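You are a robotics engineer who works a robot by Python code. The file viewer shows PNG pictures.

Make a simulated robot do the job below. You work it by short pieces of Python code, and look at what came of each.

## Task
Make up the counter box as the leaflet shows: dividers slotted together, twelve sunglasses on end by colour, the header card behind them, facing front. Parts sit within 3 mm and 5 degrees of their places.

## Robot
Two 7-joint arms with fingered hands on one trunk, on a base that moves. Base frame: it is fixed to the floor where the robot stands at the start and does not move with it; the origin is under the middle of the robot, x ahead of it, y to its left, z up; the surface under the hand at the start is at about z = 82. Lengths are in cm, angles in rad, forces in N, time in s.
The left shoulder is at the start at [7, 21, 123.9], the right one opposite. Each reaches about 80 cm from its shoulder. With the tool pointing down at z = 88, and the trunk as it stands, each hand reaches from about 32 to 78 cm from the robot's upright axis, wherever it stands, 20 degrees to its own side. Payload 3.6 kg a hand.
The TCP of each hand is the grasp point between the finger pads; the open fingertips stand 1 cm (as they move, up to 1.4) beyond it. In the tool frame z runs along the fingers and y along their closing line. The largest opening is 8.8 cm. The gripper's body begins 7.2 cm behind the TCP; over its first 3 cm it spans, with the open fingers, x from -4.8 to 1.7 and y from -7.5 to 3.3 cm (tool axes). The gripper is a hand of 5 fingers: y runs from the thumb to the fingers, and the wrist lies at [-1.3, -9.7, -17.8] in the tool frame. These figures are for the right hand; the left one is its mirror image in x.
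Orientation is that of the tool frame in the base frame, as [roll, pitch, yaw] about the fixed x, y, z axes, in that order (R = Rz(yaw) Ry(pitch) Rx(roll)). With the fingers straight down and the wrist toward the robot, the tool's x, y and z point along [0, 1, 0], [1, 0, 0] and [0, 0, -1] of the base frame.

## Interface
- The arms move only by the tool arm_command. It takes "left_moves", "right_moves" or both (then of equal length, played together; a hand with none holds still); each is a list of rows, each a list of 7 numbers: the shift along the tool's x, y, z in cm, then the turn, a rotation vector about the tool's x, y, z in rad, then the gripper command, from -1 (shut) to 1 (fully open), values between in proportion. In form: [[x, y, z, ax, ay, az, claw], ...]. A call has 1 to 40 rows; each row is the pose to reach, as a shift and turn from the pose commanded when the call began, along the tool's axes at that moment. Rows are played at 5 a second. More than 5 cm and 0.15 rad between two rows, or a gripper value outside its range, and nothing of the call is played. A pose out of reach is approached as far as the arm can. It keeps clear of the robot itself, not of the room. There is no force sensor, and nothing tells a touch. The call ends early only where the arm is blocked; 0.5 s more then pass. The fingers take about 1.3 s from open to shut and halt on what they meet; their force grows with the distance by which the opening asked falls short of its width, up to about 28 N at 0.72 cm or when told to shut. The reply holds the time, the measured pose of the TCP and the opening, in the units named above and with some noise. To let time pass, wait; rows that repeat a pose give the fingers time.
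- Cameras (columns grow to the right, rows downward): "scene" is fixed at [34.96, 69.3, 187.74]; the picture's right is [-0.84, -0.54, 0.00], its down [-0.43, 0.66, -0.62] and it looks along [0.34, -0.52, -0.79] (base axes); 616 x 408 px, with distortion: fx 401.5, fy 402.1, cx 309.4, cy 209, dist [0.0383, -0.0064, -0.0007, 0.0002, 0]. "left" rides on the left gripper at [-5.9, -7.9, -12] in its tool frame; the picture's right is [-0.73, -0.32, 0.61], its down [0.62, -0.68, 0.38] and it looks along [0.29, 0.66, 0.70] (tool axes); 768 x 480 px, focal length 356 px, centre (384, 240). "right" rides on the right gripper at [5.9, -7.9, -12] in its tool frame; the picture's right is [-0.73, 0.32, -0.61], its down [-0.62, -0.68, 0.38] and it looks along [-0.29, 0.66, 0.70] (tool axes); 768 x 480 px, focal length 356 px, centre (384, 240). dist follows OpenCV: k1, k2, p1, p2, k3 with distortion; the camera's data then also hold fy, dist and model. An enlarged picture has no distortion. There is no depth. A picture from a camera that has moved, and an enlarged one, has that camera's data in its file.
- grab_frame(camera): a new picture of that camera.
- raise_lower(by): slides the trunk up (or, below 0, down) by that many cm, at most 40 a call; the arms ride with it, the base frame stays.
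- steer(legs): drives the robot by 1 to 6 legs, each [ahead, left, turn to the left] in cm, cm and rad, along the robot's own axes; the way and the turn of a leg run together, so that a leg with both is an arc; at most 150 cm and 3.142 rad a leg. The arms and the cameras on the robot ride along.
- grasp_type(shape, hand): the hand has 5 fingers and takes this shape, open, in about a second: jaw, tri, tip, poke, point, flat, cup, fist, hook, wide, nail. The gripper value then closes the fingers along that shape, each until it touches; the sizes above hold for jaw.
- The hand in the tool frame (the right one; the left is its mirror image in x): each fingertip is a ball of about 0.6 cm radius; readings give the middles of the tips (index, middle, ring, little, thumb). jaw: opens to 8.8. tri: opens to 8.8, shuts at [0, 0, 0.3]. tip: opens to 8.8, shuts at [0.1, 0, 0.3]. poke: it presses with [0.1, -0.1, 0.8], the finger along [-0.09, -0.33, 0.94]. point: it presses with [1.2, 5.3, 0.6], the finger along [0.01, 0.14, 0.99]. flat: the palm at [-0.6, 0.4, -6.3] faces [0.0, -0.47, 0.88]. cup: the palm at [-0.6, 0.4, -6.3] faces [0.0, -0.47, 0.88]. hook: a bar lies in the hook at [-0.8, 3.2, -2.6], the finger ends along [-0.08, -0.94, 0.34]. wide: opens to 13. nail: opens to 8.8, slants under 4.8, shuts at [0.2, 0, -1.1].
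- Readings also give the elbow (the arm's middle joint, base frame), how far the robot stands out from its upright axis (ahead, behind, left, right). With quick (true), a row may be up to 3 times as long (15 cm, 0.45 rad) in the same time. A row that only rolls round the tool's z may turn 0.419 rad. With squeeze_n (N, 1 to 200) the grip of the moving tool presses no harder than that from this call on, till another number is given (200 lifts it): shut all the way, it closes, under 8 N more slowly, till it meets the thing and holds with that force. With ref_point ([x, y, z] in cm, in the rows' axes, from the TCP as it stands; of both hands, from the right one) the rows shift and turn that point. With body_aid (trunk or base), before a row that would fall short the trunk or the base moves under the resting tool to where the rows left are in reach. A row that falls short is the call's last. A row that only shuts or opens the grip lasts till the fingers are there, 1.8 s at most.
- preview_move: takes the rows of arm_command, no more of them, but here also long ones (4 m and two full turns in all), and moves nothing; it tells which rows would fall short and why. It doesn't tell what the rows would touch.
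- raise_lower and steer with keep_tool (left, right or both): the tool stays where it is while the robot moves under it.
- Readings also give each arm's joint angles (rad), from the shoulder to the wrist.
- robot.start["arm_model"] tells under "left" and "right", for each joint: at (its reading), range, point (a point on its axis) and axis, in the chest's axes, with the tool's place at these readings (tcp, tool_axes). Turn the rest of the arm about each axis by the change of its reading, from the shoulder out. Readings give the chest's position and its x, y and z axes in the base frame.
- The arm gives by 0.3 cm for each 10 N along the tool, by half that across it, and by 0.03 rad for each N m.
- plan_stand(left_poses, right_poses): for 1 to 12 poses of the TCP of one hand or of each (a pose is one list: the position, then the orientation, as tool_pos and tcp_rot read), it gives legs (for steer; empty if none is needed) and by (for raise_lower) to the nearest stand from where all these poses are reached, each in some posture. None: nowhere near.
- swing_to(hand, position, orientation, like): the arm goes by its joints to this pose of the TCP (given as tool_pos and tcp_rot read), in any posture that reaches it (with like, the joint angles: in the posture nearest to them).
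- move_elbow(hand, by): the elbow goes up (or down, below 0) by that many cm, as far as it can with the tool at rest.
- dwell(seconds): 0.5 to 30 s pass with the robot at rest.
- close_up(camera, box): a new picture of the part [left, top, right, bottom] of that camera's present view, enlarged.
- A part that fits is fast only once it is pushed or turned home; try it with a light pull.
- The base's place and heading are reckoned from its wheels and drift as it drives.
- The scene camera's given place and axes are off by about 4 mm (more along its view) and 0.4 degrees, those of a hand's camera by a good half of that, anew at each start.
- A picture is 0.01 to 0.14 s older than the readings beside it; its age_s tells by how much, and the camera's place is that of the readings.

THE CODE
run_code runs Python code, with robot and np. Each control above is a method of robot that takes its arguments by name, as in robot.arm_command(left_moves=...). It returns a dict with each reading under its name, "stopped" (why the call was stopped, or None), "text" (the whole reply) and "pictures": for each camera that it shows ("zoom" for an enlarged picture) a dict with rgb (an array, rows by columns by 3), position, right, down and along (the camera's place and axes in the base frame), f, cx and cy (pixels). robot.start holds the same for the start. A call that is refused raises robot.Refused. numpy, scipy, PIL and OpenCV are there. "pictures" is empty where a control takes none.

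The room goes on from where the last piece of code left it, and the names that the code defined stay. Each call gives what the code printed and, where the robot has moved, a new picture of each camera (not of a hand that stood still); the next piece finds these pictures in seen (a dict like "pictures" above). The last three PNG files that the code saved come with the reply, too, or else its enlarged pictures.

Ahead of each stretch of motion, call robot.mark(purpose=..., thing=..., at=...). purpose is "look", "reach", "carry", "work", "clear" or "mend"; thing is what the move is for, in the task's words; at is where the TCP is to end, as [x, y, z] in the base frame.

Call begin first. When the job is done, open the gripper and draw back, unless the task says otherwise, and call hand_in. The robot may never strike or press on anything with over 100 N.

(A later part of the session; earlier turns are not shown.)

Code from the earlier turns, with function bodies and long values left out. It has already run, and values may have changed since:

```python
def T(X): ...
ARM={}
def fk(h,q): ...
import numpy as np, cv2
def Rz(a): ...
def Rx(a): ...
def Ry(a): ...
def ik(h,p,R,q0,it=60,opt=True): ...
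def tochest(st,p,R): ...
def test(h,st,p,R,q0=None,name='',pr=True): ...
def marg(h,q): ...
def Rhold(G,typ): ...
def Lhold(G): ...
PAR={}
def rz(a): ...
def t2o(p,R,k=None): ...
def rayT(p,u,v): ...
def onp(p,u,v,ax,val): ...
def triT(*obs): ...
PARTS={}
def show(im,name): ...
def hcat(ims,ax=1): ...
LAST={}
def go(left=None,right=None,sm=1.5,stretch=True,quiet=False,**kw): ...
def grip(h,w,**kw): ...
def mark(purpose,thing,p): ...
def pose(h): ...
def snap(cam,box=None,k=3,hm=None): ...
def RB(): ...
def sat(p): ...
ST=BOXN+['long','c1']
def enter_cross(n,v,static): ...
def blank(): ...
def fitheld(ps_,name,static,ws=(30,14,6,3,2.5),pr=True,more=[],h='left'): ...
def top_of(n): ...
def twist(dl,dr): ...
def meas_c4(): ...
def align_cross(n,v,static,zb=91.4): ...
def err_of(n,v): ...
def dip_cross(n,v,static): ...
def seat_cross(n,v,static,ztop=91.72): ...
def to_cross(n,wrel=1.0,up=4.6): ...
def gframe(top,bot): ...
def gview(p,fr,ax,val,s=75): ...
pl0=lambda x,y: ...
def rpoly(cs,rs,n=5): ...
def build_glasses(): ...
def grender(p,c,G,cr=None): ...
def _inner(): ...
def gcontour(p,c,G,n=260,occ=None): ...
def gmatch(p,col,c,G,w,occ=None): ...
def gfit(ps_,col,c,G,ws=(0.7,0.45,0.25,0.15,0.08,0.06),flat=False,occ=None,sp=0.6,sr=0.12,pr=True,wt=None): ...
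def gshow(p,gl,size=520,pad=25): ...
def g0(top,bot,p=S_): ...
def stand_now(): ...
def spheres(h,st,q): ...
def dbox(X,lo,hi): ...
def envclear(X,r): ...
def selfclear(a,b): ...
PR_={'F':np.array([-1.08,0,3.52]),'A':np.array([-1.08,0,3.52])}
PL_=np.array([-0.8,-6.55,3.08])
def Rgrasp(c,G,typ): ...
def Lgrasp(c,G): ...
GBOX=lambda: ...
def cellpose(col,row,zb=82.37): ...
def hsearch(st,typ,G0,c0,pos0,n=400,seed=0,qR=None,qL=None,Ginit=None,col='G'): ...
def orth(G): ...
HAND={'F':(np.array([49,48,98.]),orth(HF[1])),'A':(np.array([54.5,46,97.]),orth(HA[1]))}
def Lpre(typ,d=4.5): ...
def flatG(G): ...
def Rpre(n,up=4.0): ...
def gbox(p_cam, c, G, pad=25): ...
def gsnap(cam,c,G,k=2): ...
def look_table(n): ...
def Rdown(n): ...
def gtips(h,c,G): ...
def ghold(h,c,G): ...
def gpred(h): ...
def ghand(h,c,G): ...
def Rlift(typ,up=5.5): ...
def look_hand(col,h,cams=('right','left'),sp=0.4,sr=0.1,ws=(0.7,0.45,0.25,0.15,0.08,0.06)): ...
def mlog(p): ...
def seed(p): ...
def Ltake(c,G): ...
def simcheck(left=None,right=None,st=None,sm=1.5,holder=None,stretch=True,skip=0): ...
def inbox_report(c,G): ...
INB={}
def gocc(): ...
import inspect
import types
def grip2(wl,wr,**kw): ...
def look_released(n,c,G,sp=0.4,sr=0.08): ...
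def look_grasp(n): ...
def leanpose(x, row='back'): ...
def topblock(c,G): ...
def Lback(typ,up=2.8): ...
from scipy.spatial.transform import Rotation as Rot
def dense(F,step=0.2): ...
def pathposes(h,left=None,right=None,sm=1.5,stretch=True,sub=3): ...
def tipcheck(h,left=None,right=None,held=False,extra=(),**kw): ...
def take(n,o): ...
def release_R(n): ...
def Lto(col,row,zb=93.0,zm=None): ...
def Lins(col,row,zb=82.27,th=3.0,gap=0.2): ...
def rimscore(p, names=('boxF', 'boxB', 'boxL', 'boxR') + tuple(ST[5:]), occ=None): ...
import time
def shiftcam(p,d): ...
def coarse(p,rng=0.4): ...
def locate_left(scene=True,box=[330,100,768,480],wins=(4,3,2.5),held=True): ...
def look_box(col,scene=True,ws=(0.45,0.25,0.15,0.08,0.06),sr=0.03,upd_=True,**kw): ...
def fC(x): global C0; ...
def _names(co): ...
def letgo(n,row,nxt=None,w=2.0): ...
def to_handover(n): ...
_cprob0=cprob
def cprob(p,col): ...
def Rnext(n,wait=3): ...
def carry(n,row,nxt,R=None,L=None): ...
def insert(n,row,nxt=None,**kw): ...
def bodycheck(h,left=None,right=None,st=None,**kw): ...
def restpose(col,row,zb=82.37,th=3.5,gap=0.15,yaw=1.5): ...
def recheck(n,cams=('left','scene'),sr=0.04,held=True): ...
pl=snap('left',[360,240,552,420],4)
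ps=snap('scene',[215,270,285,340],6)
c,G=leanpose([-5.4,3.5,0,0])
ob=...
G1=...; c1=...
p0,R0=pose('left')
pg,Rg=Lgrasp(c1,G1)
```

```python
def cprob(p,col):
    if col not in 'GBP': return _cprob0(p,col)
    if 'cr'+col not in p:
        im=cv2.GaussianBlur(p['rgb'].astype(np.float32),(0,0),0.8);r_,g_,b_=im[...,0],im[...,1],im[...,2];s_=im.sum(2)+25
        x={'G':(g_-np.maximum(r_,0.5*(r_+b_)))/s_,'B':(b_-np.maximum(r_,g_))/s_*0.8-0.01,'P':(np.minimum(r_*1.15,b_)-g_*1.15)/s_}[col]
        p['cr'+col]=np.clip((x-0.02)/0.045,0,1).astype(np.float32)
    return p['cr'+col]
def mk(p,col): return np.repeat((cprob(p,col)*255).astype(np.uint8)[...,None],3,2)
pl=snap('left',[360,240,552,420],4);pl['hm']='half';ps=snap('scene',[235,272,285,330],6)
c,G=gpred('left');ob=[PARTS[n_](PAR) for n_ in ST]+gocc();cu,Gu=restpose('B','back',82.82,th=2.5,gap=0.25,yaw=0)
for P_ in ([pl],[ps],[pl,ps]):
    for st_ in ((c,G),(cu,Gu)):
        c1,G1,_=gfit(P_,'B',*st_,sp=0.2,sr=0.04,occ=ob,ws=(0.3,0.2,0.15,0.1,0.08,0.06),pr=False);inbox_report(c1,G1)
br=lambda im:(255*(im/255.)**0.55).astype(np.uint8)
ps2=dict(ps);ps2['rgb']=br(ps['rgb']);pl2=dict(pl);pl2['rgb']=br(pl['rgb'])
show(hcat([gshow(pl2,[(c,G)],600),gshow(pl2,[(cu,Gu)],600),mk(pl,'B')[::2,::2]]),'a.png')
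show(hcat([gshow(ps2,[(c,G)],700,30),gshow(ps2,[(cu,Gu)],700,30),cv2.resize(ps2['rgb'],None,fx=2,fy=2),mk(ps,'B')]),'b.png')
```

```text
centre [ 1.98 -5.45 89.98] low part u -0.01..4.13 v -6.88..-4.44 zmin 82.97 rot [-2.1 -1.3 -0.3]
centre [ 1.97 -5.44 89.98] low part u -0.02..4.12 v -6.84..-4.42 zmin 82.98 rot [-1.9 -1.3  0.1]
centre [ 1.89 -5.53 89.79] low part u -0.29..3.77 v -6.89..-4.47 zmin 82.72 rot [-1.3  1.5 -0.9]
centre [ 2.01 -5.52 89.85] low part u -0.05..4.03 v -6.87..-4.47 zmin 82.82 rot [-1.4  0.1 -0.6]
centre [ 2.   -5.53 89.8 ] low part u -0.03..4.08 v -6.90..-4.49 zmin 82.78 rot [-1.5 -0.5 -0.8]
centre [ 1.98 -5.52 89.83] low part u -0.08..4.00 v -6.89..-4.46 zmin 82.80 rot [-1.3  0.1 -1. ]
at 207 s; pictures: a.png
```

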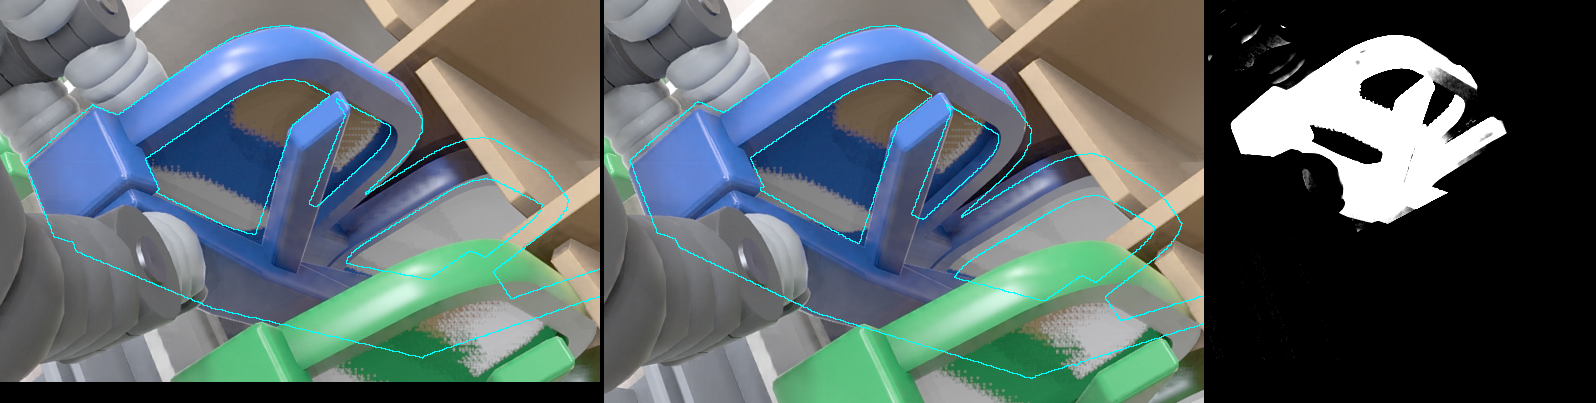

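```python
p0,R0=pose('left');R1_=RB()@Rx(1.2)@RB().T@R0
L=[dict(p=p0+[0.03,-0.02,-0.05],R=R1_,v=0.3,a=0.012),dict(p=p0+[0.03,-0.02,-0.5],v=0.3)]
mark('mend','blue sunglasses in the back cell',L[-1]['p']);go(L,sm=0.7)
letgo('B1','back',None,w=2.1)
```

```text
t 208.5
left [51.21 61.7  96.01] y [0.007, -1.0, -0.015] z [0.089, 0.015, -0.996] w 1.09 q [1.012, 0.19, -1.384, 1.285, 1.529, -1.054, -1.086]
right [65.81 43.57 85.81] y [0.997, 0.079, -0.002] z [-0.002, -0.001, -1.0] w 1.68 q [1.023, 0.901, -1.799, 1.506, 0.344, -0.789, 1.684]
t 210.2
left [51.21 61.7  96.  ] y [0.007, -1.0, -0.018] z [0.09, 0.018, -0.996] w 1.79 q [1.012, 0.19, -1.384, 1.285, 1.529, -1.054, -1.086]
right [65.8  43.58 85.81] y [0.997, 0.079, -0.002] z [-0.002, -0.001, -1.0] w 1.68 q [1.023, 0.901, -1.799, 1.506, 0.344, -0.789, 1.684]
gfit [('left', '120/260', 0.038), ('scene', '129/254', 0.053)] moved [-0.11, -0.12, 0.25] [-0.3, -0.9, -0.9] sd [0.02, 0.01, 0.02] [0.1, 0.2, 0.3]
centre [ 1.94 -5.52 89.57] low part u 0.05..4.39 v -6.76..-4.36 zmin 82.61 rot [-0.3 -4.4 -0.9]
top block [ 2.62 -6.03 96.66]
at 210 s; pictures: scene, left, a.png
```

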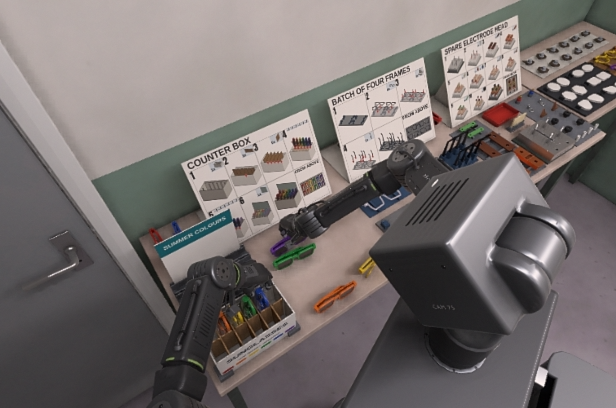

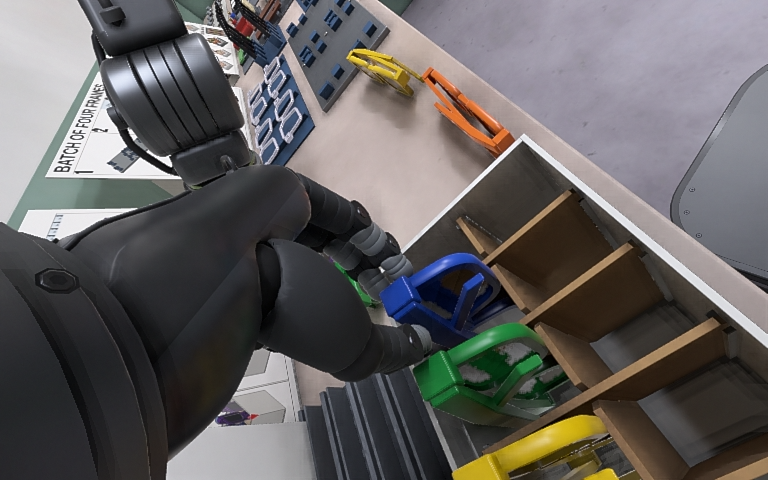

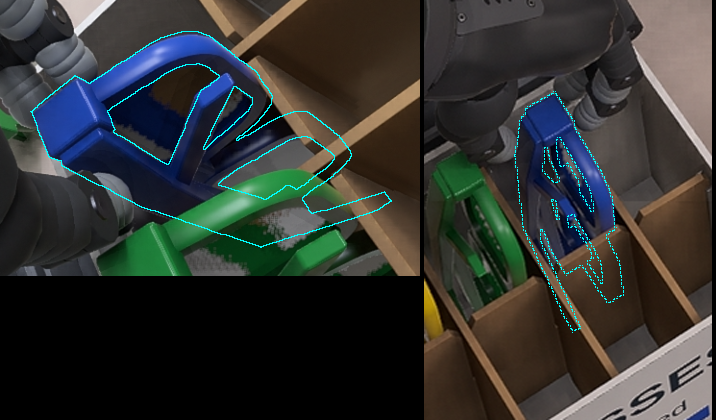

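```python
def refine(n,o):
    col=n[0];pl=gsnap('left',*o['left'],2);pl['hm']='half';W_=(0.45,0.3,0.2,0.15,0.1,0.08,0.06);P_=[pl]
    c,G,_=gfit(P_,col,*o['left'],sp=0.3,sr=0.04,ws=W_);print('top end: left',(c+G@PL_).round(2),'right',(o['right'][0]+o['right'][1]@PL_).round(2));o['left']=(c,G)
    return gshow(pl,[(c,G)],420)
o=to_handover('P1');show(refine('P1',o),'b.png')
```

```text
sim min [Lmarg Lenv Rmarg Renv self g-hand g-env] [0.34 1.53 0.5  1.69 6.51 3.07 0.  ] at [11  0  2  0  2 11  0] of 12
left tips/held vs standing pairs: min [0.15] at [0] of 37 start [0.15]
gfit [('right', '212/260', 0.028)] moved [-0.02, -0.02, 0.03] [-0.1, -0.2, 0.4] sd [0.01, 0.03, 0.02] [0.4, 0.1, 0.2]
gfit [('left', '167/260', 0.035)] moved [0.01, 0.31, 0.08] [-0.5, 0.3, -0.2] sd [0.02, 0.07, 0.05] [0.2, 0.2, 0.3]
L-R [0.   0.3  0.08] off plan [-0.17 -0.03 -0.05] [-0.  -0.1  0.5]
gfit [('left', '158/260', 0.036)] moved [-0.02, 0.03, 0.03] [0.3, -0.3, -0.5] sd [0.02, 0.07, 0.05] [0.2, 0.2, 0.4]
top end: left [ 48.55  50.17 105.09] right [ 48.53  49.78 104.99]
at 215 s; pictures: scene, right, left, a.png, b.png
```

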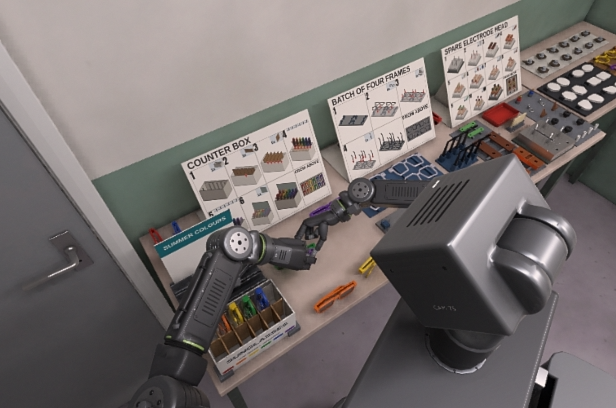

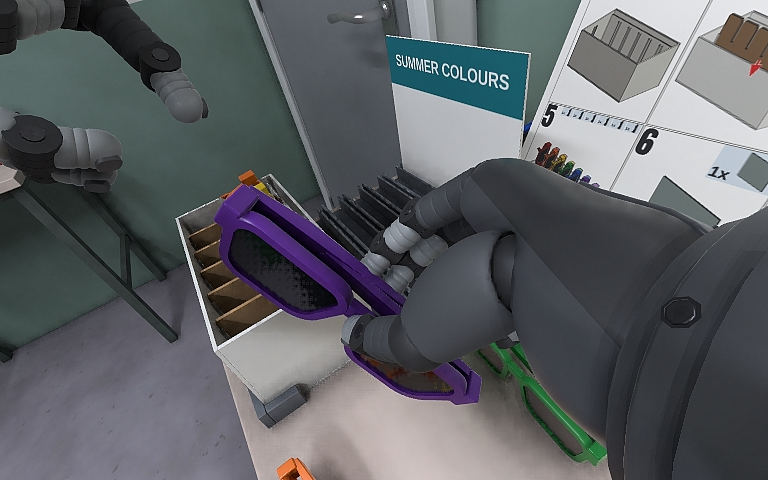

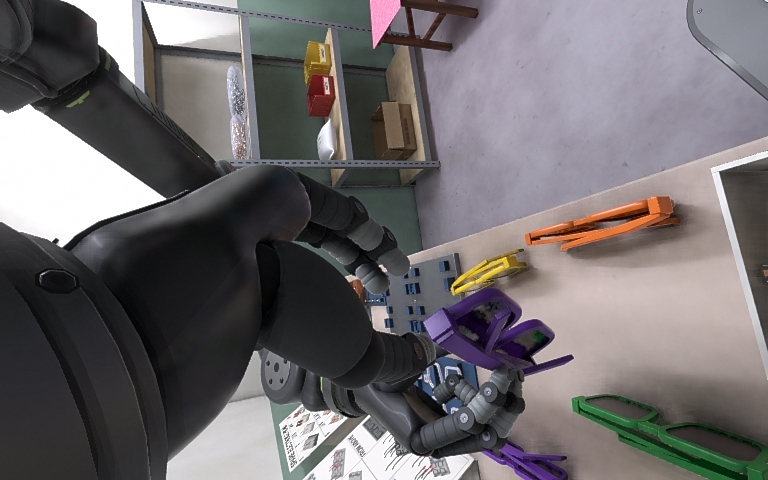

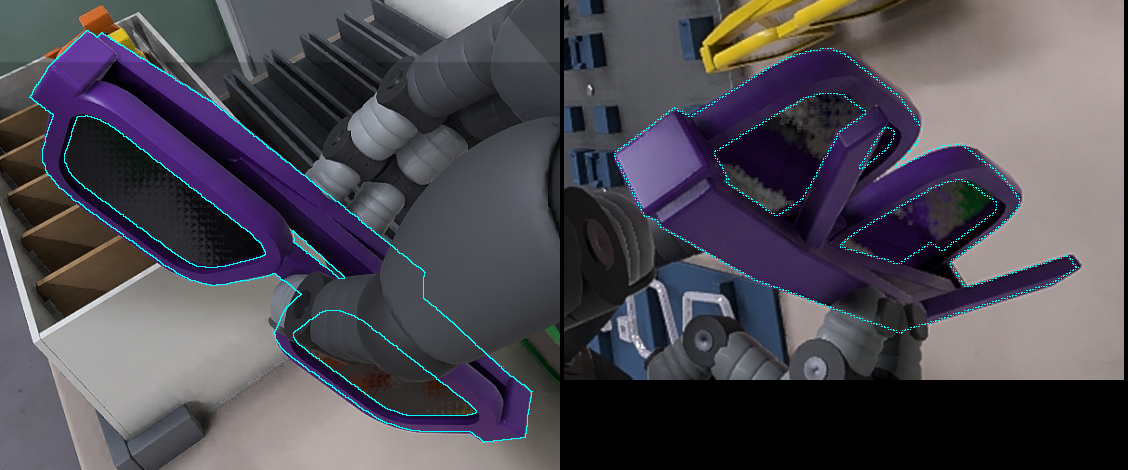

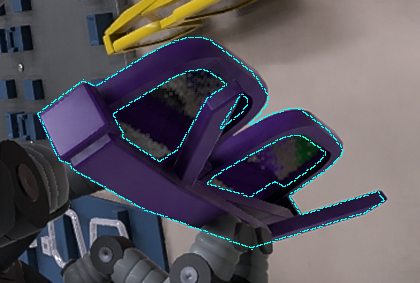

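```python
take('P1',o);o=release_R('P1')
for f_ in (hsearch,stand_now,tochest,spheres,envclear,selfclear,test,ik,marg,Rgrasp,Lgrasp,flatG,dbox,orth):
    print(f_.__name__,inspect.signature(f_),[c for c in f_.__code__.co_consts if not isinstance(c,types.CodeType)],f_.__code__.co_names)
print(stand_now(),PR_,HAND)
```

```text
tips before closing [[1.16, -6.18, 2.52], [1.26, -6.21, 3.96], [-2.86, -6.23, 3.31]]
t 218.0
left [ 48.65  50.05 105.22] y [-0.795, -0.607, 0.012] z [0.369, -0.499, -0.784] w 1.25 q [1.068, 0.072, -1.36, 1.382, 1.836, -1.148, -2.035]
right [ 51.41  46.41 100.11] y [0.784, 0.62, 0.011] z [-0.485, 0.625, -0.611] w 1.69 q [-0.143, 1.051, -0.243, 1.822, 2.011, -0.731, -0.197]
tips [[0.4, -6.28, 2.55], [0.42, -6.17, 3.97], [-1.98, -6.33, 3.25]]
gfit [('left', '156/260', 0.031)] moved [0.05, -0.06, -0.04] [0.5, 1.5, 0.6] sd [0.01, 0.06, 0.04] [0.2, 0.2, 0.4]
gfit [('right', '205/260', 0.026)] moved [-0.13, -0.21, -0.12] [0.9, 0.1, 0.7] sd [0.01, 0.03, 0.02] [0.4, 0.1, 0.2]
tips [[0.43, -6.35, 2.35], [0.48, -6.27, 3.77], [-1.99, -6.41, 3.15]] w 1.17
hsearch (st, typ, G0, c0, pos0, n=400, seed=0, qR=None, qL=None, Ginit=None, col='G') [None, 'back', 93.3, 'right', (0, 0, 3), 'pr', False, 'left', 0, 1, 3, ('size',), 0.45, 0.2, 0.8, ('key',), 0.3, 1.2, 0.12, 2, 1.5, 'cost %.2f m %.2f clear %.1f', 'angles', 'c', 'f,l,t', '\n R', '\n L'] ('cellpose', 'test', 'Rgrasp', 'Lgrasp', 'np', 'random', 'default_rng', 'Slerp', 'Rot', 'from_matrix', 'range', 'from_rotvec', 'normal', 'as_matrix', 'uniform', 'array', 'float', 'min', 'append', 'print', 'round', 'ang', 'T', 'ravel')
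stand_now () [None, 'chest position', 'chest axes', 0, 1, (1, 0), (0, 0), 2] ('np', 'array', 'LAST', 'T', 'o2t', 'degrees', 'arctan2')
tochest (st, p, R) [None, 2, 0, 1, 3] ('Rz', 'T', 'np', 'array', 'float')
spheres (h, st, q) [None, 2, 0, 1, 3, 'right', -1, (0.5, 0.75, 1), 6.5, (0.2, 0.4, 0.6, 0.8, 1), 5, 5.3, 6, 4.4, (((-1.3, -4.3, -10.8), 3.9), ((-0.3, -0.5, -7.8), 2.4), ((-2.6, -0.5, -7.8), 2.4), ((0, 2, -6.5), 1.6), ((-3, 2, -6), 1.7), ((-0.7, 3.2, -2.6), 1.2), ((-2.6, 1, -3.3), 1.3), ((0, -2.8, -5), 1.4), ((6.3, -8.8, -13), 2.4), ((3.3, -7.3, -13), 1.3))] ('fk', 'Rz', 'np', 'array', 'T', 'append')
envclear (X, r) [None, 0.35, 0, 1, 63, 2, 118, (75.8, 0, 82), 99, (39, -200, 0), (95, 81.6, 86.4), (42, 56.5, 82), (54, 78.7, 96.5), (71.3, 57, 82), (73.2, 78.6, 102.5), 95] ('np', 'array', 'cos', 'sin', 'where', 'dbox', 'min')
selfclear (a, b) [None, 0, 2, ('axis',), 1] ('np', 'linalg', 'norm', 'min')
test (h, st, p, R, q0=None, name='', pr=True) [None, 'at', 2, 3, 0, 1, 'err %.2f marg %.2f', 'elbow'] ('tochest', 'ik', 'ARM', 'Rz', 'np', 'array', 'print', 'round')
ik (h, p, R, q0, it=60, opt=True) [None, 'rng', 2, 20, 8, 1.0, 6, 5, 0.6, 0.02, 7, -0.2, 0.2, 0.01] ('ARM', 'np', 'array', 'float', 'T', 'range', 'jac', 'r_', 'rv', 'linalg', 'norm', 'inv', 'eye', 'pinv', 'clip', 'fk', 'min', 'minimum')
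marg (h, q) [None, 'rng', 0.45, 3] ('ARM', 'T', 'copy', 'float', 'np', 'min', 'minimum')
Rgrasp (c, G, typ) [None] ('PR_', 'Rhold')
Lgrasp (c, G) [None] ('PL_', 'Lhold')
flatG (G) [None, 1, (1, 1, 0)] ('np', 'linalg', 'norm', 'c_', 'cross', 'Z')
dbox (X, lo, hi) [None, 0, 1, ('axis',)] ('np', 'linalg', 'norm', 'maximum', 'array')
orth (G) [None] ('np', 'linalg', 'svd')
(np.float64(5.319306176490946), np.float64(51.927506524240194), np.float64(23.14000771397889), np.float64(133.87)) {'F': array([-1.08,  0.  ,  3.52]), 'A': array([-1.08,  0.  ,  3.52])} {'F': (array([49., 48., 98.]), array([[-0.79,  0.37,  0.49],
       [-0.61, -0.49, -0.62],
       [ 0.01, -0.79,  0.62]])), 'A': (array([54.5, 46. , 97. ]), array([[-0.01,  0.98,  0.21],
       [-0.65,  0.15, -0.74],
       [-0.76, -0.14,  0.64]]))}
at 220 s; pictures: scene, right, left, a.png
```

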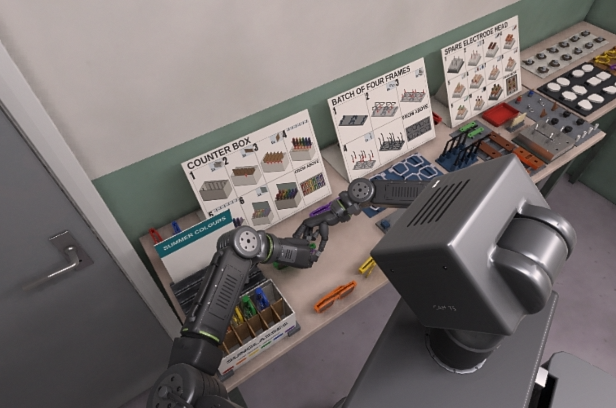

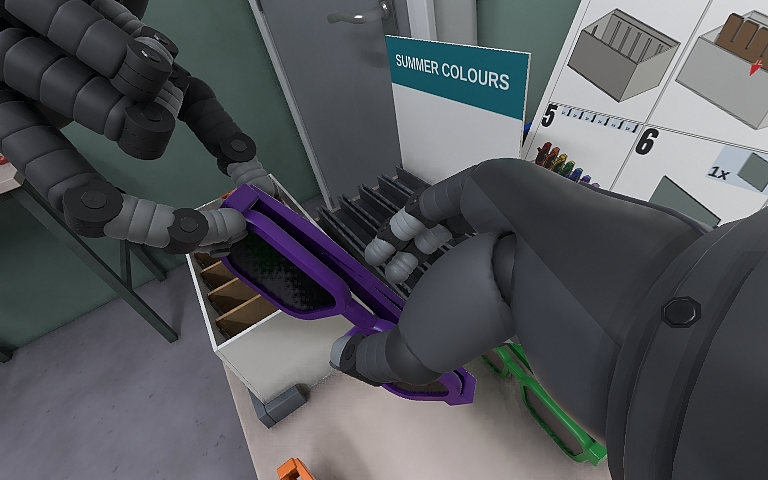

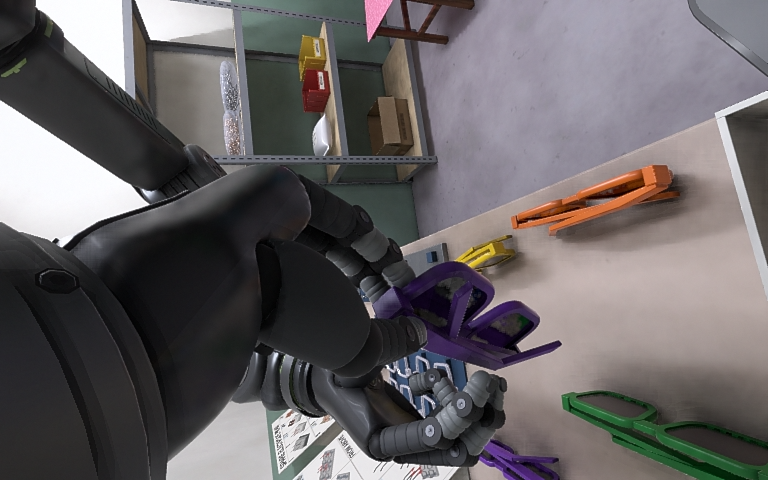

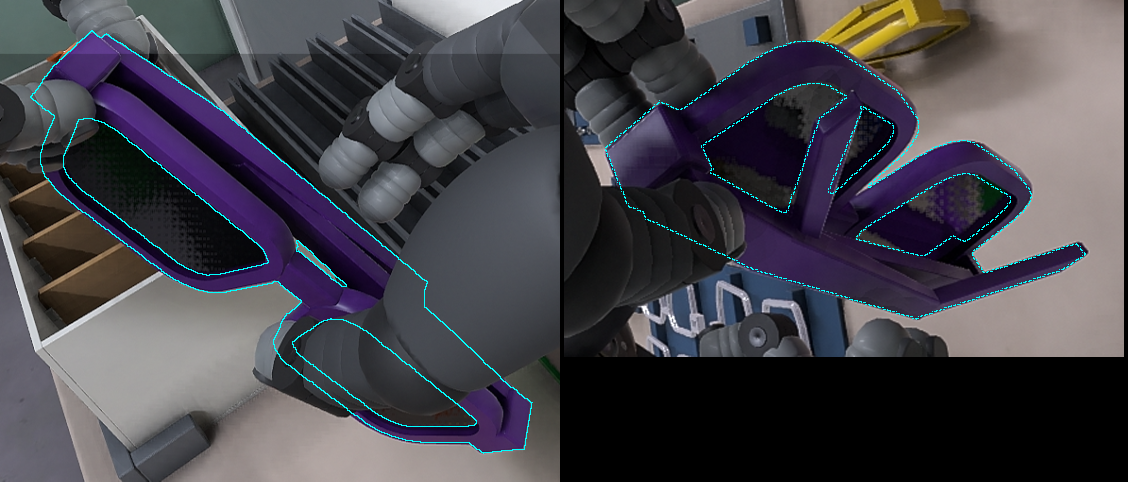

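```python
p1=snap('right',[0,110,128,230],4);p2=snap('scene',[125,200,235,290],6);p3=snap('scene',[0,130,330,408],2)
show(hcat([p1['rgb'],p2['rgb'],p3['rgb']]),'a.png')
```

```text
at 220 s; pictures: none, as the robot has not moved
```

```python
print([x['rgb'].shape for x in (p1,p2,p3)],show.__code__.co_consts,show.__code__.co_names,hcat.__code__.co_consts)
im=hcat([p1['rgb'],p2['rgb']]);print(im.shape);show(im,'a.png');show(p3['rgb'],'b.png')
```

```text
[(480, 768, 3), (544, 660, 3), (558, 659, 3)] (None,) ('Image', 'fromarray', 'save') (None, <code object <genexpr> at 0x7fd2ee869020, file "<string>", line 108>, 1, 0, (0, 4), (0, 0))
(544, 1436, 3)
at 220 s; pictures: a.png, b.png
```

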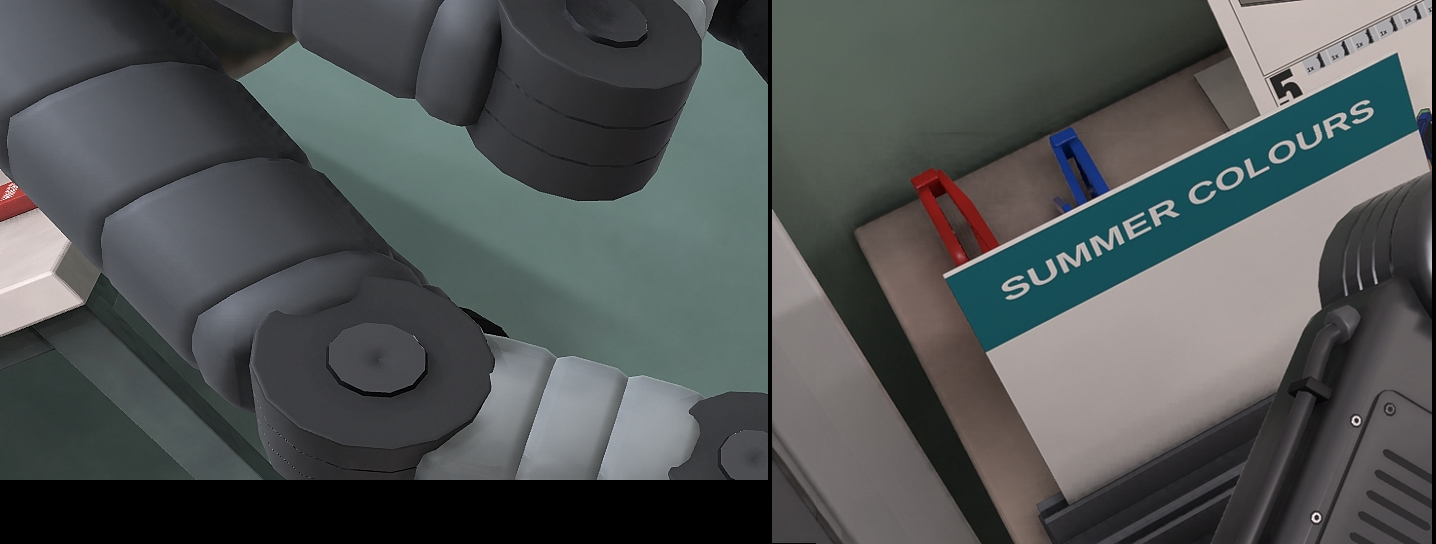

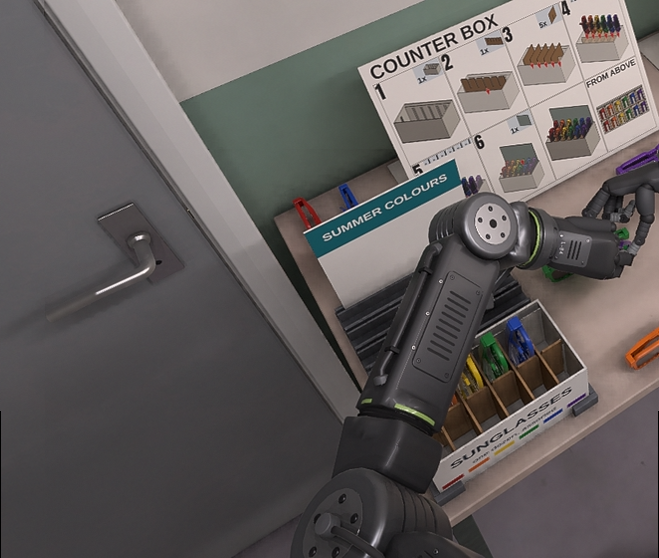

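```python
GR1=gframe(np.array([93,77,0.]),np.array([79,77,0.]));GB2=gframe(np.array([79,70.5,0.]),np.array([93,70.5,0.]))
print(GR1,GB2)
qL0=np.array([1.129,0.332,-1.477,1.145,1.841,-1.134,-1.326]);qR0=np.array([0.55,1.103,-1.471,2.192,0.019,-1.325,1.84])
def reach(h,st,p,R,qs):
    best=None
    for q0 in qs:
        q,e,m,_=ik(h,*tochest(st,p,R),q0,it=50);sc=(marg(h,q) if e<0.1 else -e)
        if best is None or sc>best[0]: best=(sc,q)
    return best
for st in [(27,105,23,133.8),(27,105,0,133.8),(20,100,-15,133.8),(15,95,-10,133.8),(10,90,0,133.8),(10,80,0,133.8),(12,70,0,133.8),(30,112,-30,133.8),(40,115,-50,133.8)]:
    out=[]
    for h,(p,R),qs in [('right',Rgrasp(*GR1,'A'),[qR0,LAST['right_joint angles']]),('right',Rgrasp(*GB2,'F'),[qR0,LAST['right_joint angles']]),('left',Lgrasp(*restpose('R','back')),[qL0]),('left',Lgrasp(*restpose('R','back',93.3)),[qL0]),('left',Lgrasp(*restpose('R','front')),[qL0]),('left',Lgrasp(*restpose('B','front')),[qL0])]:
        b=reach(h,st,p,R,qs);out.append(round(b[0],2))
    print(st,out)
print({k:v for k,v in LAST.items() if 'stand' in k or 'out' in k or 'base' in k})
```

```text
(array([86.  , 77.  , 82.15]), array([[ 0., -1.,  0.],
       [ 1.,  0.,  0.],
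       [-0.,  0.,  1.]])) (array([86.  , 70.5 , 82.15]), array([[ 0.,  1.,  0.],
       [-1.,  0.,  0.],
       [ 0.,  0.,  1.]]))
(27, 105, 23, 133.8) [0.08, np.float64(-0.78), np.float64(-9.45), np.float64(-13.59), np.float64(-6.04), np.float64(-32.63)]
(27, 105, 0, 133.8) [np.float64(-22.25), np.float64(-24.28), 0.13, 0.07, 0.1, np.float64(-23.69)]
(20, 100, -15, 133.8) [np.float64(-28.28), np.float64(-26.09), 0.47, 0.46, 0.38, 0.06]
(15, 95, -10, 133.8) [np.float64(-30.92), np.float64(-21.17), 0.53, 0.51, 0.47, 0.17]
(10, 90, 0, 133.8) [np.float64(-20.78), np.float64(-23.5), 0.57, 0.54, 0.54, 0.14]
(10, 80, 0, 133.8) [np.float64(-41.57), np.float64(-33.94), 0.59, 0.53, 0.54, 0.48]
(12, 70, 0, 133.8) [np.float64(-29.36), np.float64(-25.57), 0.54, 0.35, 0.36, 0.54]
(30, 112, -30, 133.8) [np.float64(-27.12), np.float64(-15.95), 0.33, 0.32, 0.25, np.float64(-14.47)]
(40, 115, -50, 133.8) [np.float64(-12.69), np.float64(-14.55), 0.11, 0.26, 0.0, np.float64(-7.49)]
{'stands out': [52.5, 26.7, 27.1, 54.9], "left joints allow a turn about the tool's z of": [3.491, -1.222], "right joints allow a turn about the tool's z of": [2.793, -1.047]}
at 220 s; pictures: none, as the robot has not moved
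```

```python
print(ARM['left']['rng'] if isinstance(ARM['left'],dict) else ARM['left'],ARM['right']['rng'])
st=stand_now()
for h in('left','right'):
    X_,r_=spheres(h,st,np.array(LAST[h+'_joint angles']));print(h,X_[:9].round(1).tolist(),LAST.get(h+'_elbow'),T(LAST[h+'_elbow']) if h+'_elbow' in LAST else None)
print([k for k in LAST.keys()])
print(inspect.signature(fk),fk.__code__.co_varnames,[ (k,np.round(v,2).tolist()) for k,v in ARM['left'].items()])
t0=time.time();ik('left',*tochest(st,*pose('left')),qL0,it=50);print(time.time()-t0)
print(Rhold(np.eye(3),'F'),Rhold(np.eye(3),'A'),Lhold(np.eye(3)))
rng=np.random.default_rng(0)
def seeds(h,n): lo,hi=np.array(ARM[h]['rng']).T;return [lo+(hi-lo)*rng.uniform(0.15,0.85,7) for _ in range(n)]
st=(27,105,23,133.8)
for h,(p,R) in [('right',Rgrasp(*GR1,'A')),('right',Rgrasp(*GB2,'F')),('left',Lgrasp(*restpose('R','back'))),('left',Lgrasp(*restpose('B','front')))]:
    print(h,reach(h,st,p,R,seeds(h,25)))
```

```text
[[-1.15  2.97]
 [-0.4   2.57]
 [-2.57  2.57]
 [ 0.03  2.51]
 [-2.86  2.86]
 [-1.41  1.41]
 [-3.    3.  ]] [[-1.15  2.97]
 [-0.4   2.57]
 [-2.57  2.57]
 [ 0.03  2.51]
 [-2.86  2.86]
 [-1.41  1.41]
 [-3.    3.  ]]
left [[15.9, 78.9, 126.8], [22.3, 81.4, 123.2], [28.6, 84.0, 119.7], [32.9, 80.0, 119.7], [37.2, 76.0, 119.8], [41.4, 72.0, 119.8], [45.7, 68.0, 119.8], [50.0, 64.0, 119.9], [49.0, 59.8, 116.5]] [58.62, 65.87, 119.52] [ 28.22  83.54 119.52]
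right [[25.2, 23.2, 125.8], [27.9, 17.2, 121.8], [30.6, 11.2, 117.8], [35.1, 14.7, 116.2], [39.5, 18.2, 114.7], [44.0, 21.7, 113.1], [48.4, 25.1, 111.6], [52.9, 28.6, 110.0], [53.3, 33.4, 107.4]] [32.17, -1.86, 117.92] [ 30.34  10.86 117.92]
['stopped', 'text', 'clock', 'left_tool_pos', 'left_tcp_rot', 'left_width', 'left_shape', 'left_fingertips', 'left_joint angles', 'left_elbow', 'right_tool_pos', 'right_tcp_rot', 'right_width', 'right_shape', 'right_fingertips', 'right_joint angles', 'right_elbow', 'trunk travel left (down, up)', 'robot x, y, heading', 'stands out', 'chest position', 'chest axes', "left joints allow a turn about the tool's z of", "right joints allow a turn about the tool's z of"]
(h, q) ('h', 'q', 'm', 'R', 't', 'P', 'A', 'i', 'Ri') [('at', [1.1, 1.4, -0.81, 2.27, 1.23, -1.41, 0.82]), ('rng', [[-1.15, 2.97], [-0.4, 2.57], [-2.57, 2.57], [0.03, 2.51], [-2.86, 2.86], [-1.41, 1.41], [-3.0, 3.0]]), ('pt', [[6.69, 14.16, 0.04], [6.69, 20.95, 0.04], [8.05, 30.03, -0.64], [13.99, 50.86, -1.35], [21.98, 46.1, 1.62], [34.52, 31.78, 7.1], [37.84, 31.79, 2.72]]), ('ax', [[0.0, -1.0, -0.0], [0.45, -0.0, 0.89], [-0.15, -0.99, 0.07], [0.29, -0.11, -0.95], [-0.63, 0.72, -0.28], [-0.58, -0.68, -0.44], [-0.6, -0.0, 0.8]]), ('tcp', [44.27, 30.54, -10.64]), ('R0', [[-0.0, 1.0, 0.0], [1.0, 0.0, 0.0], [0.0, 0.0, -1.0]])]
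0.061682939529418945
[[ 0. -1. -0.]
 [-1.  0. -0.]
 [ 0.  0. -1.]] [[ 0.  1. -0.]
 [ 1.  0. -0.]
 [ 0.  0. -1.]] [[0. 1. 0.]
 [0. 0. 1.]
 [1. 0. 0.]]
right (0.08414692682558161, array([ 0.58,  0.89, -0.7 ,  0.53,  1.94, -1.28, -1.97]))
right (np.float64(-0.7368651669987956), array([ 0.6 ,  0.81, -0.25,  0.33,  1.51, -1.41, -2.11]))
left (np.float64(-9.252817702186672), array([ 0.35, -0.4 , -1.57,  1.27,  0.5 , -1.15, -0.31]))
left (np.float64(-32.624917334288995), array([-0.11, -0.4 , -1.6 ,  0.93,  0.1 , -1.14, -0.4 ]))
at 220 s; pictures: none, as the robot has not moved
```

```python
def opose(p,R):
    po,Ro=t2o(np.array(p,float),R);return [float(x) for x in np.r_[po,Rot.from_matrix(Ro).as_euler('xyz')]]
def Rt_(y,tilt=0):
    y=np.array(y,float);z=Ry(-tilt)@np.array([0,0,-1.]);return np.c_[np.cross(y,z),y,z]
print(Rt_([0,1,0],20))
def stand_after(r):
    a_,b_,h_,z_=stand_now();p=np.array([a_,b_]);h_=np.radians(h_)
    for l in r.get('legs') or []:
        n_=20
        for i in range(n_):
            hm=h_+l[2]/n_/2;p=p+rz(hm)[:2,:2]@np.array(l[:2])/n_;h_+=l[2]/n_
    return np.round([p[0],p[1],np.degrees(h_),z_+(r.get('by') or 0)],1)
def picks(y,t): return [opose([86,76,85.7],Rt_(y,t)),opose([86,71.5,85.7],Rt_(y,t)),opose([86,76,108],Rt_(y,t))]
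def inserts(y): return [opose([51,76.6,96],Rt_(y)),opose([51,76.6,107],Rt_(y)),opose([45.6,76.6,96],Rt_(y)),opose([45.6,62,96],Rt_(y))]
for ph in('right','left'):
  for yp in(1,-1):
    for yi in(-1,1):
        kw={ph+'_poses':picks([0,yp,0],10),('left' if ph=='right' else 'right')+'_poses':inserts([0,yi,0])}
        try:
            r=robot.plan_stand(**kw);print(ph,yp,yi,stand_after(r),r['text'][:200])
        except Exception as e: print(ph,yp,yi,'ERR',str(e)[:200])
```

```text
[[-0.94  0.    0.34]
 [ 0.    1.    0.  ]
 [-0.34  0.   -0.94]]
right 1 -1 [ 19.1  57.8  53.2 113.9] legs: [[15.0, 0.0, 0.0], [0.0, 0.0, 0.524]]
by: -20.0
right 1 1 [ 28.   37.1  53.2 113.9] legs: [[15.0, -22.5, 0.0], [0.0, 0.0, 0.524]]
by: -20.0
right -1 -1 [ 52.7 112.9 113.2 113.9] legs: [[67.5, 37.5, 0.0], [0.0, 0.0, 1.571]]
by: -20.0
right -1 1 [  5.3  51.9  23.1 133.9] legs: None
by: None
left 1 -1 [  5.3  51.9  23.1 133.9] legs: None
by: None
left 1 1 [  5.3  51.9  23.1 133.9] legs: None
by: None
left -1 -1 [ 29.  111.  -66.9 103.9] legs: [[45.0, 45.0, 0.0], [0.0, 0.0, -1.571]]
by: -30.0
left -1 1 [ 52.7 112.9 -36.8 113.9] legs: [[67.5, 37.5, 0.0], [0.0, 0.0, -1.047]]
by: -20.0
at 220 s; pictures: scene
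```

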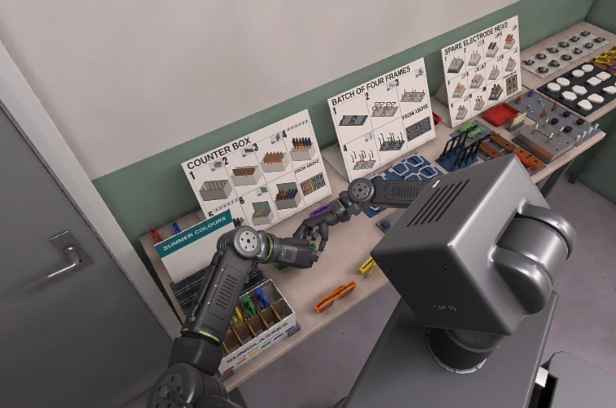

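```python
ps=snap('scene',[0,0,616,408],1);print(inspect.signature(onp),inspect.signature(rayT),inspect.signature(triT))
def hitplane(p,q,n,d):
    o_,r_=rayT(p,np.array(q,float));r_=np.ravel(r_);t=(d-np.dot(n,o_))/np.dot(n,r_);return (o_+t*r_).round(1)
nl=np.array([np.cos(.35),0,-np.sin(.35)]);dl_=nl@[75.8,0,82]
print('leaflet TL',hitplane(ps,[181,163],nl,dl_),'TR',hitplane(ps,[306,109],nl,dl_),'BR',hitplane(ps,[333,194],nl,dl_))
for u_ in(89,92,95): print('handle',u_,hitplane(ps,[75,266],[1,0,0],u_),hitplane(ps,[27,287],[1,0,0],u_),'rose',hitplane(ps,[66,252],[1,0,0],u_))
print('frame',[hitplane(ps,q,[1,0,0],95) for q in([92,180],[68,192],[0,45])])
print('leg',hitplane(ps,[228,392],[1,0,0],42),hitplane(ps,[236,385],[1,0,0],42))
show(cv2.resize(ps['rgb'],None,fx=2,fy=2),'a.png')
```

```text
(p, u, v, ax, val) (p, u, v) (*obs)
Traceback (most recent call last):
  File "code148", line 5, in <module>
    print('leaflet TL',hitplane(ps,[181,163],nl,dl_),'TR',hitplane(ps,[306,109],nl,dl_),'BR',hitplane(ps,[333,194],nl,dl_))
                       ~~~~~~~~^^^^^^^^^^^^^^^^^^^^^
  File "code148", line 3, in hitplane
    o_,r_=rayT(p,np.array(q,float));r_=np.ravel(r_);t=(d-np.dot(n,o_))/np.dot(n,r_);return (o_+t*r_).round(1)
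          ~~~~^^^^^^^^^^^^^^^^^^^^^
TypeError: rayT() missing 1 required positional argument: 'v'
at 220 s; pictures: 840_zoom.png
```

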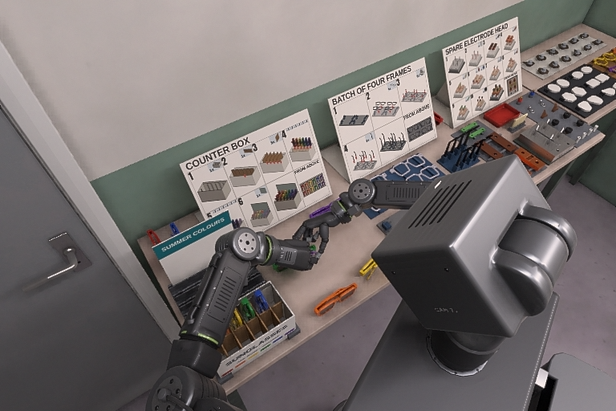

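```python
def hitplane(p,q,n,d):
    o_,r_=rayT(p,q[0],q[1]);r_=np.ravel(r_);t=(d-np.dot(n,o_))/np.dot(n,r_);return (o_+t*r_).round(1)
print('leaflet TL',hitplane(ps,[179,164],nl,dl_),'TR',hitplane(ps,[307,109],nl,dl_),'BR',hitplane(ps,[333,194],nl,dl_))
for u_ in(89,92,95): print('handle',u_,hitplane(ps,[75,266],[1,0,0],u_),hitplane(ps,[27,287],[1,0,0],u_),'rose',hitplane(ps,[66,252],[1,0,0],u_))
print('frame',[hitplane(ps,q,[1,0,0],95) for q in([91,181],[68,192],[0,45])])
print('leg',hitplane(ps,[228,394],[1,0,0],42),hitplane(ps,[237,388],[1,0,0],42))
pl=snap('left',[384,0,768,240],2);pr_=snap('right',[0,120,384,480],1.5)
print('base corner',[hitplane(pl,q,[0,0,1],z_) for q in([584,10],[640,100],[766,175]) for z_ in (20,30)])
show(hcat([pl['rgb'],pr_['rgb']]),'a.png');print(LAST['trunk travel left (down, up)'],LAST['robot x, y, heading'])
```

```text
leaflet TL [ 86.6  63.1 111.5] TR [ 86.6  22.9 111.7] BR [75.7 19.7 81.7]
handle 89 [89.  98.3 89.7] [ 89.  110.3  90.4] rose [89.  97.7 96.4]
handle 92 [92.  99.  86.2] [ 92.  111.5  86.9] rose [92.  98.4 93.1]
handle 95 [95.  99.8 82.7] [ 95.  112.7  83.4] rose [95.  99.1 89.8]
frame [array([ 95. ,  83.9, 110.1]), array([ 95. ,  89.8, 109.6]), array([ 95. ,  84.9, 147.5])]
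leg [42.  78.8 69.8] [42.  76.1 69.8]
base corner [array([-4.4, 23.1, 20. ]), array([ 1.4, 27.7, 30. ]), array([ 8.2, 25.7, 20. ]), array([12.6, 30. , 30. ]), array([20.9, 32.9, 20. ]), array([23.9, 36.4, 30. ])]
[-87.5, 6.5] [24.61, 45.57, 0.005]
at 220 s; pictures: a.png
```

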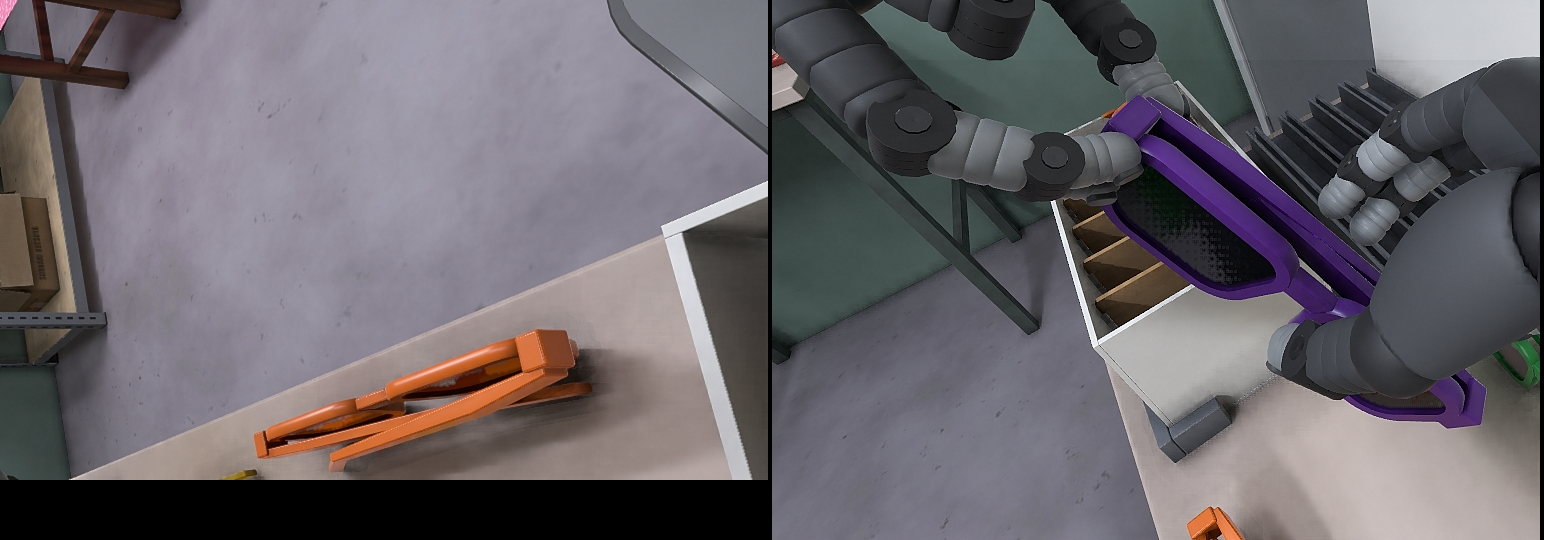

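```python
print('other table legs',[hitplane(pr_,q,[0,0,1],0) for q in([261,332],[247,238],[8,360])],'top corner',[hitplane(pr_,[34,88],[0,0,1],z_) for z_ in(72,78,84)],'wall foot',[hitplane(pr_,q,[0,0,1],0) for q in([20,347],[170,270],[490,125])])
def bfk(h,Q):
    m=ARM[h];N=len(Q);R=np.tile(np.eye(3),(N,1,1));t=np.zeros((N,3));PP=[];AA=[]
    for i in range(7):
        a=np.array(m['ax'][i],float);a=a/np.linalg.norm(a);p=np.array(m['pt'][i],float)
        PP.append(R@p+t);AA.append(R@a);d=Q[:,i]-m['at'][i];K=np.array([[0,-a[2],a[1]],[a[2],0,-a[0]],[-a[1],a[0],0]])
        Ri=np.eye(3)+np.sin(d)[:,None,None]*K+(1-np.cos(d))[:,None,None]*(K@K)
        t=t+np.einsum('nij,nj->ni',R,p-Ri@p);R=R@Ri
    return R@np.array(m['tcp'])+t,R@np.array(m['R0']),np.stack(PP,1),np.stack(AA,1)
def bik(h,p,R,Q,it=40):
    lo,hi=np.array(ARM[h]['rng']).T;mid=(lo+hi)/2;Q=np.array(Q,float).copy()
    for k_ in range(it):
        x,Rx_,PP,AA=bfk(h,Q);e=np.c_[(p-x)/20,Rot.from_matrix(R@Rx_.transpose(0,2,1)).as_rotvec()]
        J=np.concatenate([np.cross(AA,x[:,None]-PP)/20,AA],2).transpose(0,2,1)
        Jp=J.transpose(0,2,1)@np.linalg.inv(J@J.transpose(0,2,1)+np.eye(6)*(0.02 if k_<it//2 else 0.002))
        g=np.clip(0.5-(Q-lo),0,None)-np.clip(0.5-(hi-Q),0,None);g=g*(0.5 if k_<it-6 else 0)
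        dq=np.einsum('nij,nj->ni',Jp,e-np.einsum('nij,nj->ni',J,g))+g
        dq*=np.minimum(1,0.4/np.maximum(1e-9,np.abs(dq).max(1)))[:,None];Q=np.clip(Q+dq,lo,hi)
    x,Rx_,PP,AA=bfk(h,Q);err=np.linalg.norm(p-x,axis=1)+20*np.linalg.norm(Rot.from_matrix(R@Rx_.transpose(0,2,1)).as_rotvec(),axis=1)
    lo2=lo.copy();lo2[3]=0.45;return Q,err,np.minimum(Q-lo2,hi-Q).min(1),x,Rx_,PP
HS=np.array([[-1.3,-4.3,-10.8,3.9],[-0.3,-0.5,-7.8,2.4],[-2.6,-0.5,-7.8,2.4],[0,2,-6.5,1.6],[-3,2,-6,1.7],[-0.7,3.2,-2.6,1.2],[-2.6,1,-3.3,1.3],[0,-2.8,-5,1.4],[6.3,-8.8,-13,2.4],[3.3,-7.3,-13,1.3]])
def bsph(h,x,R,PP):
    S_,E__,W_=PP[:,1],PP[:,3],PP[:,5];hs=HS.copy();hs[:,0]*=(1 if h=='right' else -1)
    X_=[S_+(E__-S_)*f for f in(.5,.75,1)]+[E__+(W_-E__)*f for f in(.2,.4,.6,.8,1)]+[PP[:,6]]+[x+R@s[:3] for s in hs]
    return np.stack(X_,1),np.r_[[6.5]*3,[5.3]*5,4.4,hs[:,3]]
def bbox(X,lo,hi): return np.linalg.norm(np.maximum(0,np.maximum(np.array(lo)-X,X-np.array(hi))),axis=-1)
def benv(X,r,card=True):
    Ml=np.array([[np.cos(.35),0,-np.sin(.35)],[0,1,0],[np.sin(.35),0,np.cos(.35)]]);Xl=(X-[75.8,0,82])@Ml.T
    D=[bbox(Xl,[0,19,0],[20,63.3,32]),bbox(X,[39,-200,78],[95,81.6,84.5]),bbox(X,[42,56.5,82],[54,78.7,92.6]),bbox(X,[47.5,56.5,82],[53,76,96.5]),bbox(X,[88,95,80],[95,114,100]),np.maximum(0,95-X[...,0])]
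    if card: D.append(bbox(X,[71.3,57,82],[73.2,78.6,102.5]))
    return (np.min(D,0)-r).min(-1)
QS={'left':[qL0,np.array([.5,1.0,-1.0,1.4,.5,-.8,-.3]),np.array([1.1,1.0,-.8,1.6,0,-1.0,1.2])],'right':[qR0,np.array([.5,1.0,-1.0,1.4,.5,-.8,.3]),np.array([1.1,.4,-1.4,1.3,1.8,-1.1,-1.2])]}
def bscore(h,STs,p,R):
    STs=np.array(STs,float);M=Rot.from_euler('z',STs[:,2:3],degrees=True).as_matrix();o_=STs[:,[0,1,3]]
    pc=np.einsum('nji,nj->ni',M,p-o_);Rc=M.transpose(0,2,1)@R;best=np.full(len(STs),-9.);BC=np.zeros(len(STs));BQ=np.zeros((len(STs),7))
    near=np.linalg.norm(pc+Rc@[1.3*(1 if h=='left' else -1),-9.7,-17.8]-ARM[h]['pt'][1],axis=1)<60
    if not near.any(): return best,BC,BQ
    ix=np.nonzero(near)[0]
    for q0 in QS[h]:
        Q,err,m,x,Rx_,PP=bik(h,pc[ix],Rc[ix],np.tile(q0,(len(ix),1)));X_,r_=bsph(h,x,Rx_,PP);X_=np.einsum('nij,nkj->nki',M[ix],X_)+o_[ix,None]
        ca=benv(X_[:,:8],r_[:8]);s=np.where(err<0.15,np.minimum(m,(ca-1)/10),-9);b=s>best[ix];best[ix[b]]=s[b];BC[ix[b]]=ca[b];BQ[ix[b]]=Q[b]
    return best,BC,BQ
def baseclear(st):
    M=Rz(st[2])[:2,:2];f=lambda P_:(np.linalg.norm(np.maximum(0,np.abs((np.array(P_,float)-st[:2])@M)-22.0),axis=1)-5.0).min()
    leg=f([[42,75.5],[46,75.5],[42,80],[46,80],[88,80],[88,76]]);cs=np.array([[1,1],[1,-1],[-1,1],[-1,-1]])*22.@M.T+st[:2]
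    col=bbox(np.array([st[0],st[1]]),[39,-200],[95,81.6])-14
    return min(leg,95-cs[:,0].max()-5,col)
STs=np.array([(a,b,c,z) for a in range(10,70,6) for b in range(35,135,6) for c in range(-90,61,15) for z in(118,126,134)],float)
STs=STs[[baseclear(s)>3 for s in STs]];print(len(STs))
t0=time.time();RES={}
for h in('left','right'):
    RES[h,'pick']=np.max([bscore(h,STs,np.array([86,71.5,85.7]),Rt_([0,-1,0],t))[0] for t in((5,20) if h=='left' else (15,25))],0);print(h,(RES[h,'pick']>0.1).sum(),time.time()-t0)
```

```text
other table legs [array([ -1.8, 169.2,   0. ]), array([ -1.4, 216.9,   0. ]), array([-74.3, 216.9,   0. ])] top corner [array([ -9.6, 201.8,  72. ]), array([ -0.9, 177. ,  78. ]), array([  7.8, 152.2,  84. ])] wall foot [array([-71.6, 220.5,   0. ]), array([-26.9, 221. ,   0. ]), array([ 91.7, 209.8,   0. ])]
1578
left 155 1.1068835258483887
right 131 2.5209996700286865
at 220 s; pictures: none, as the robot has not moved
```

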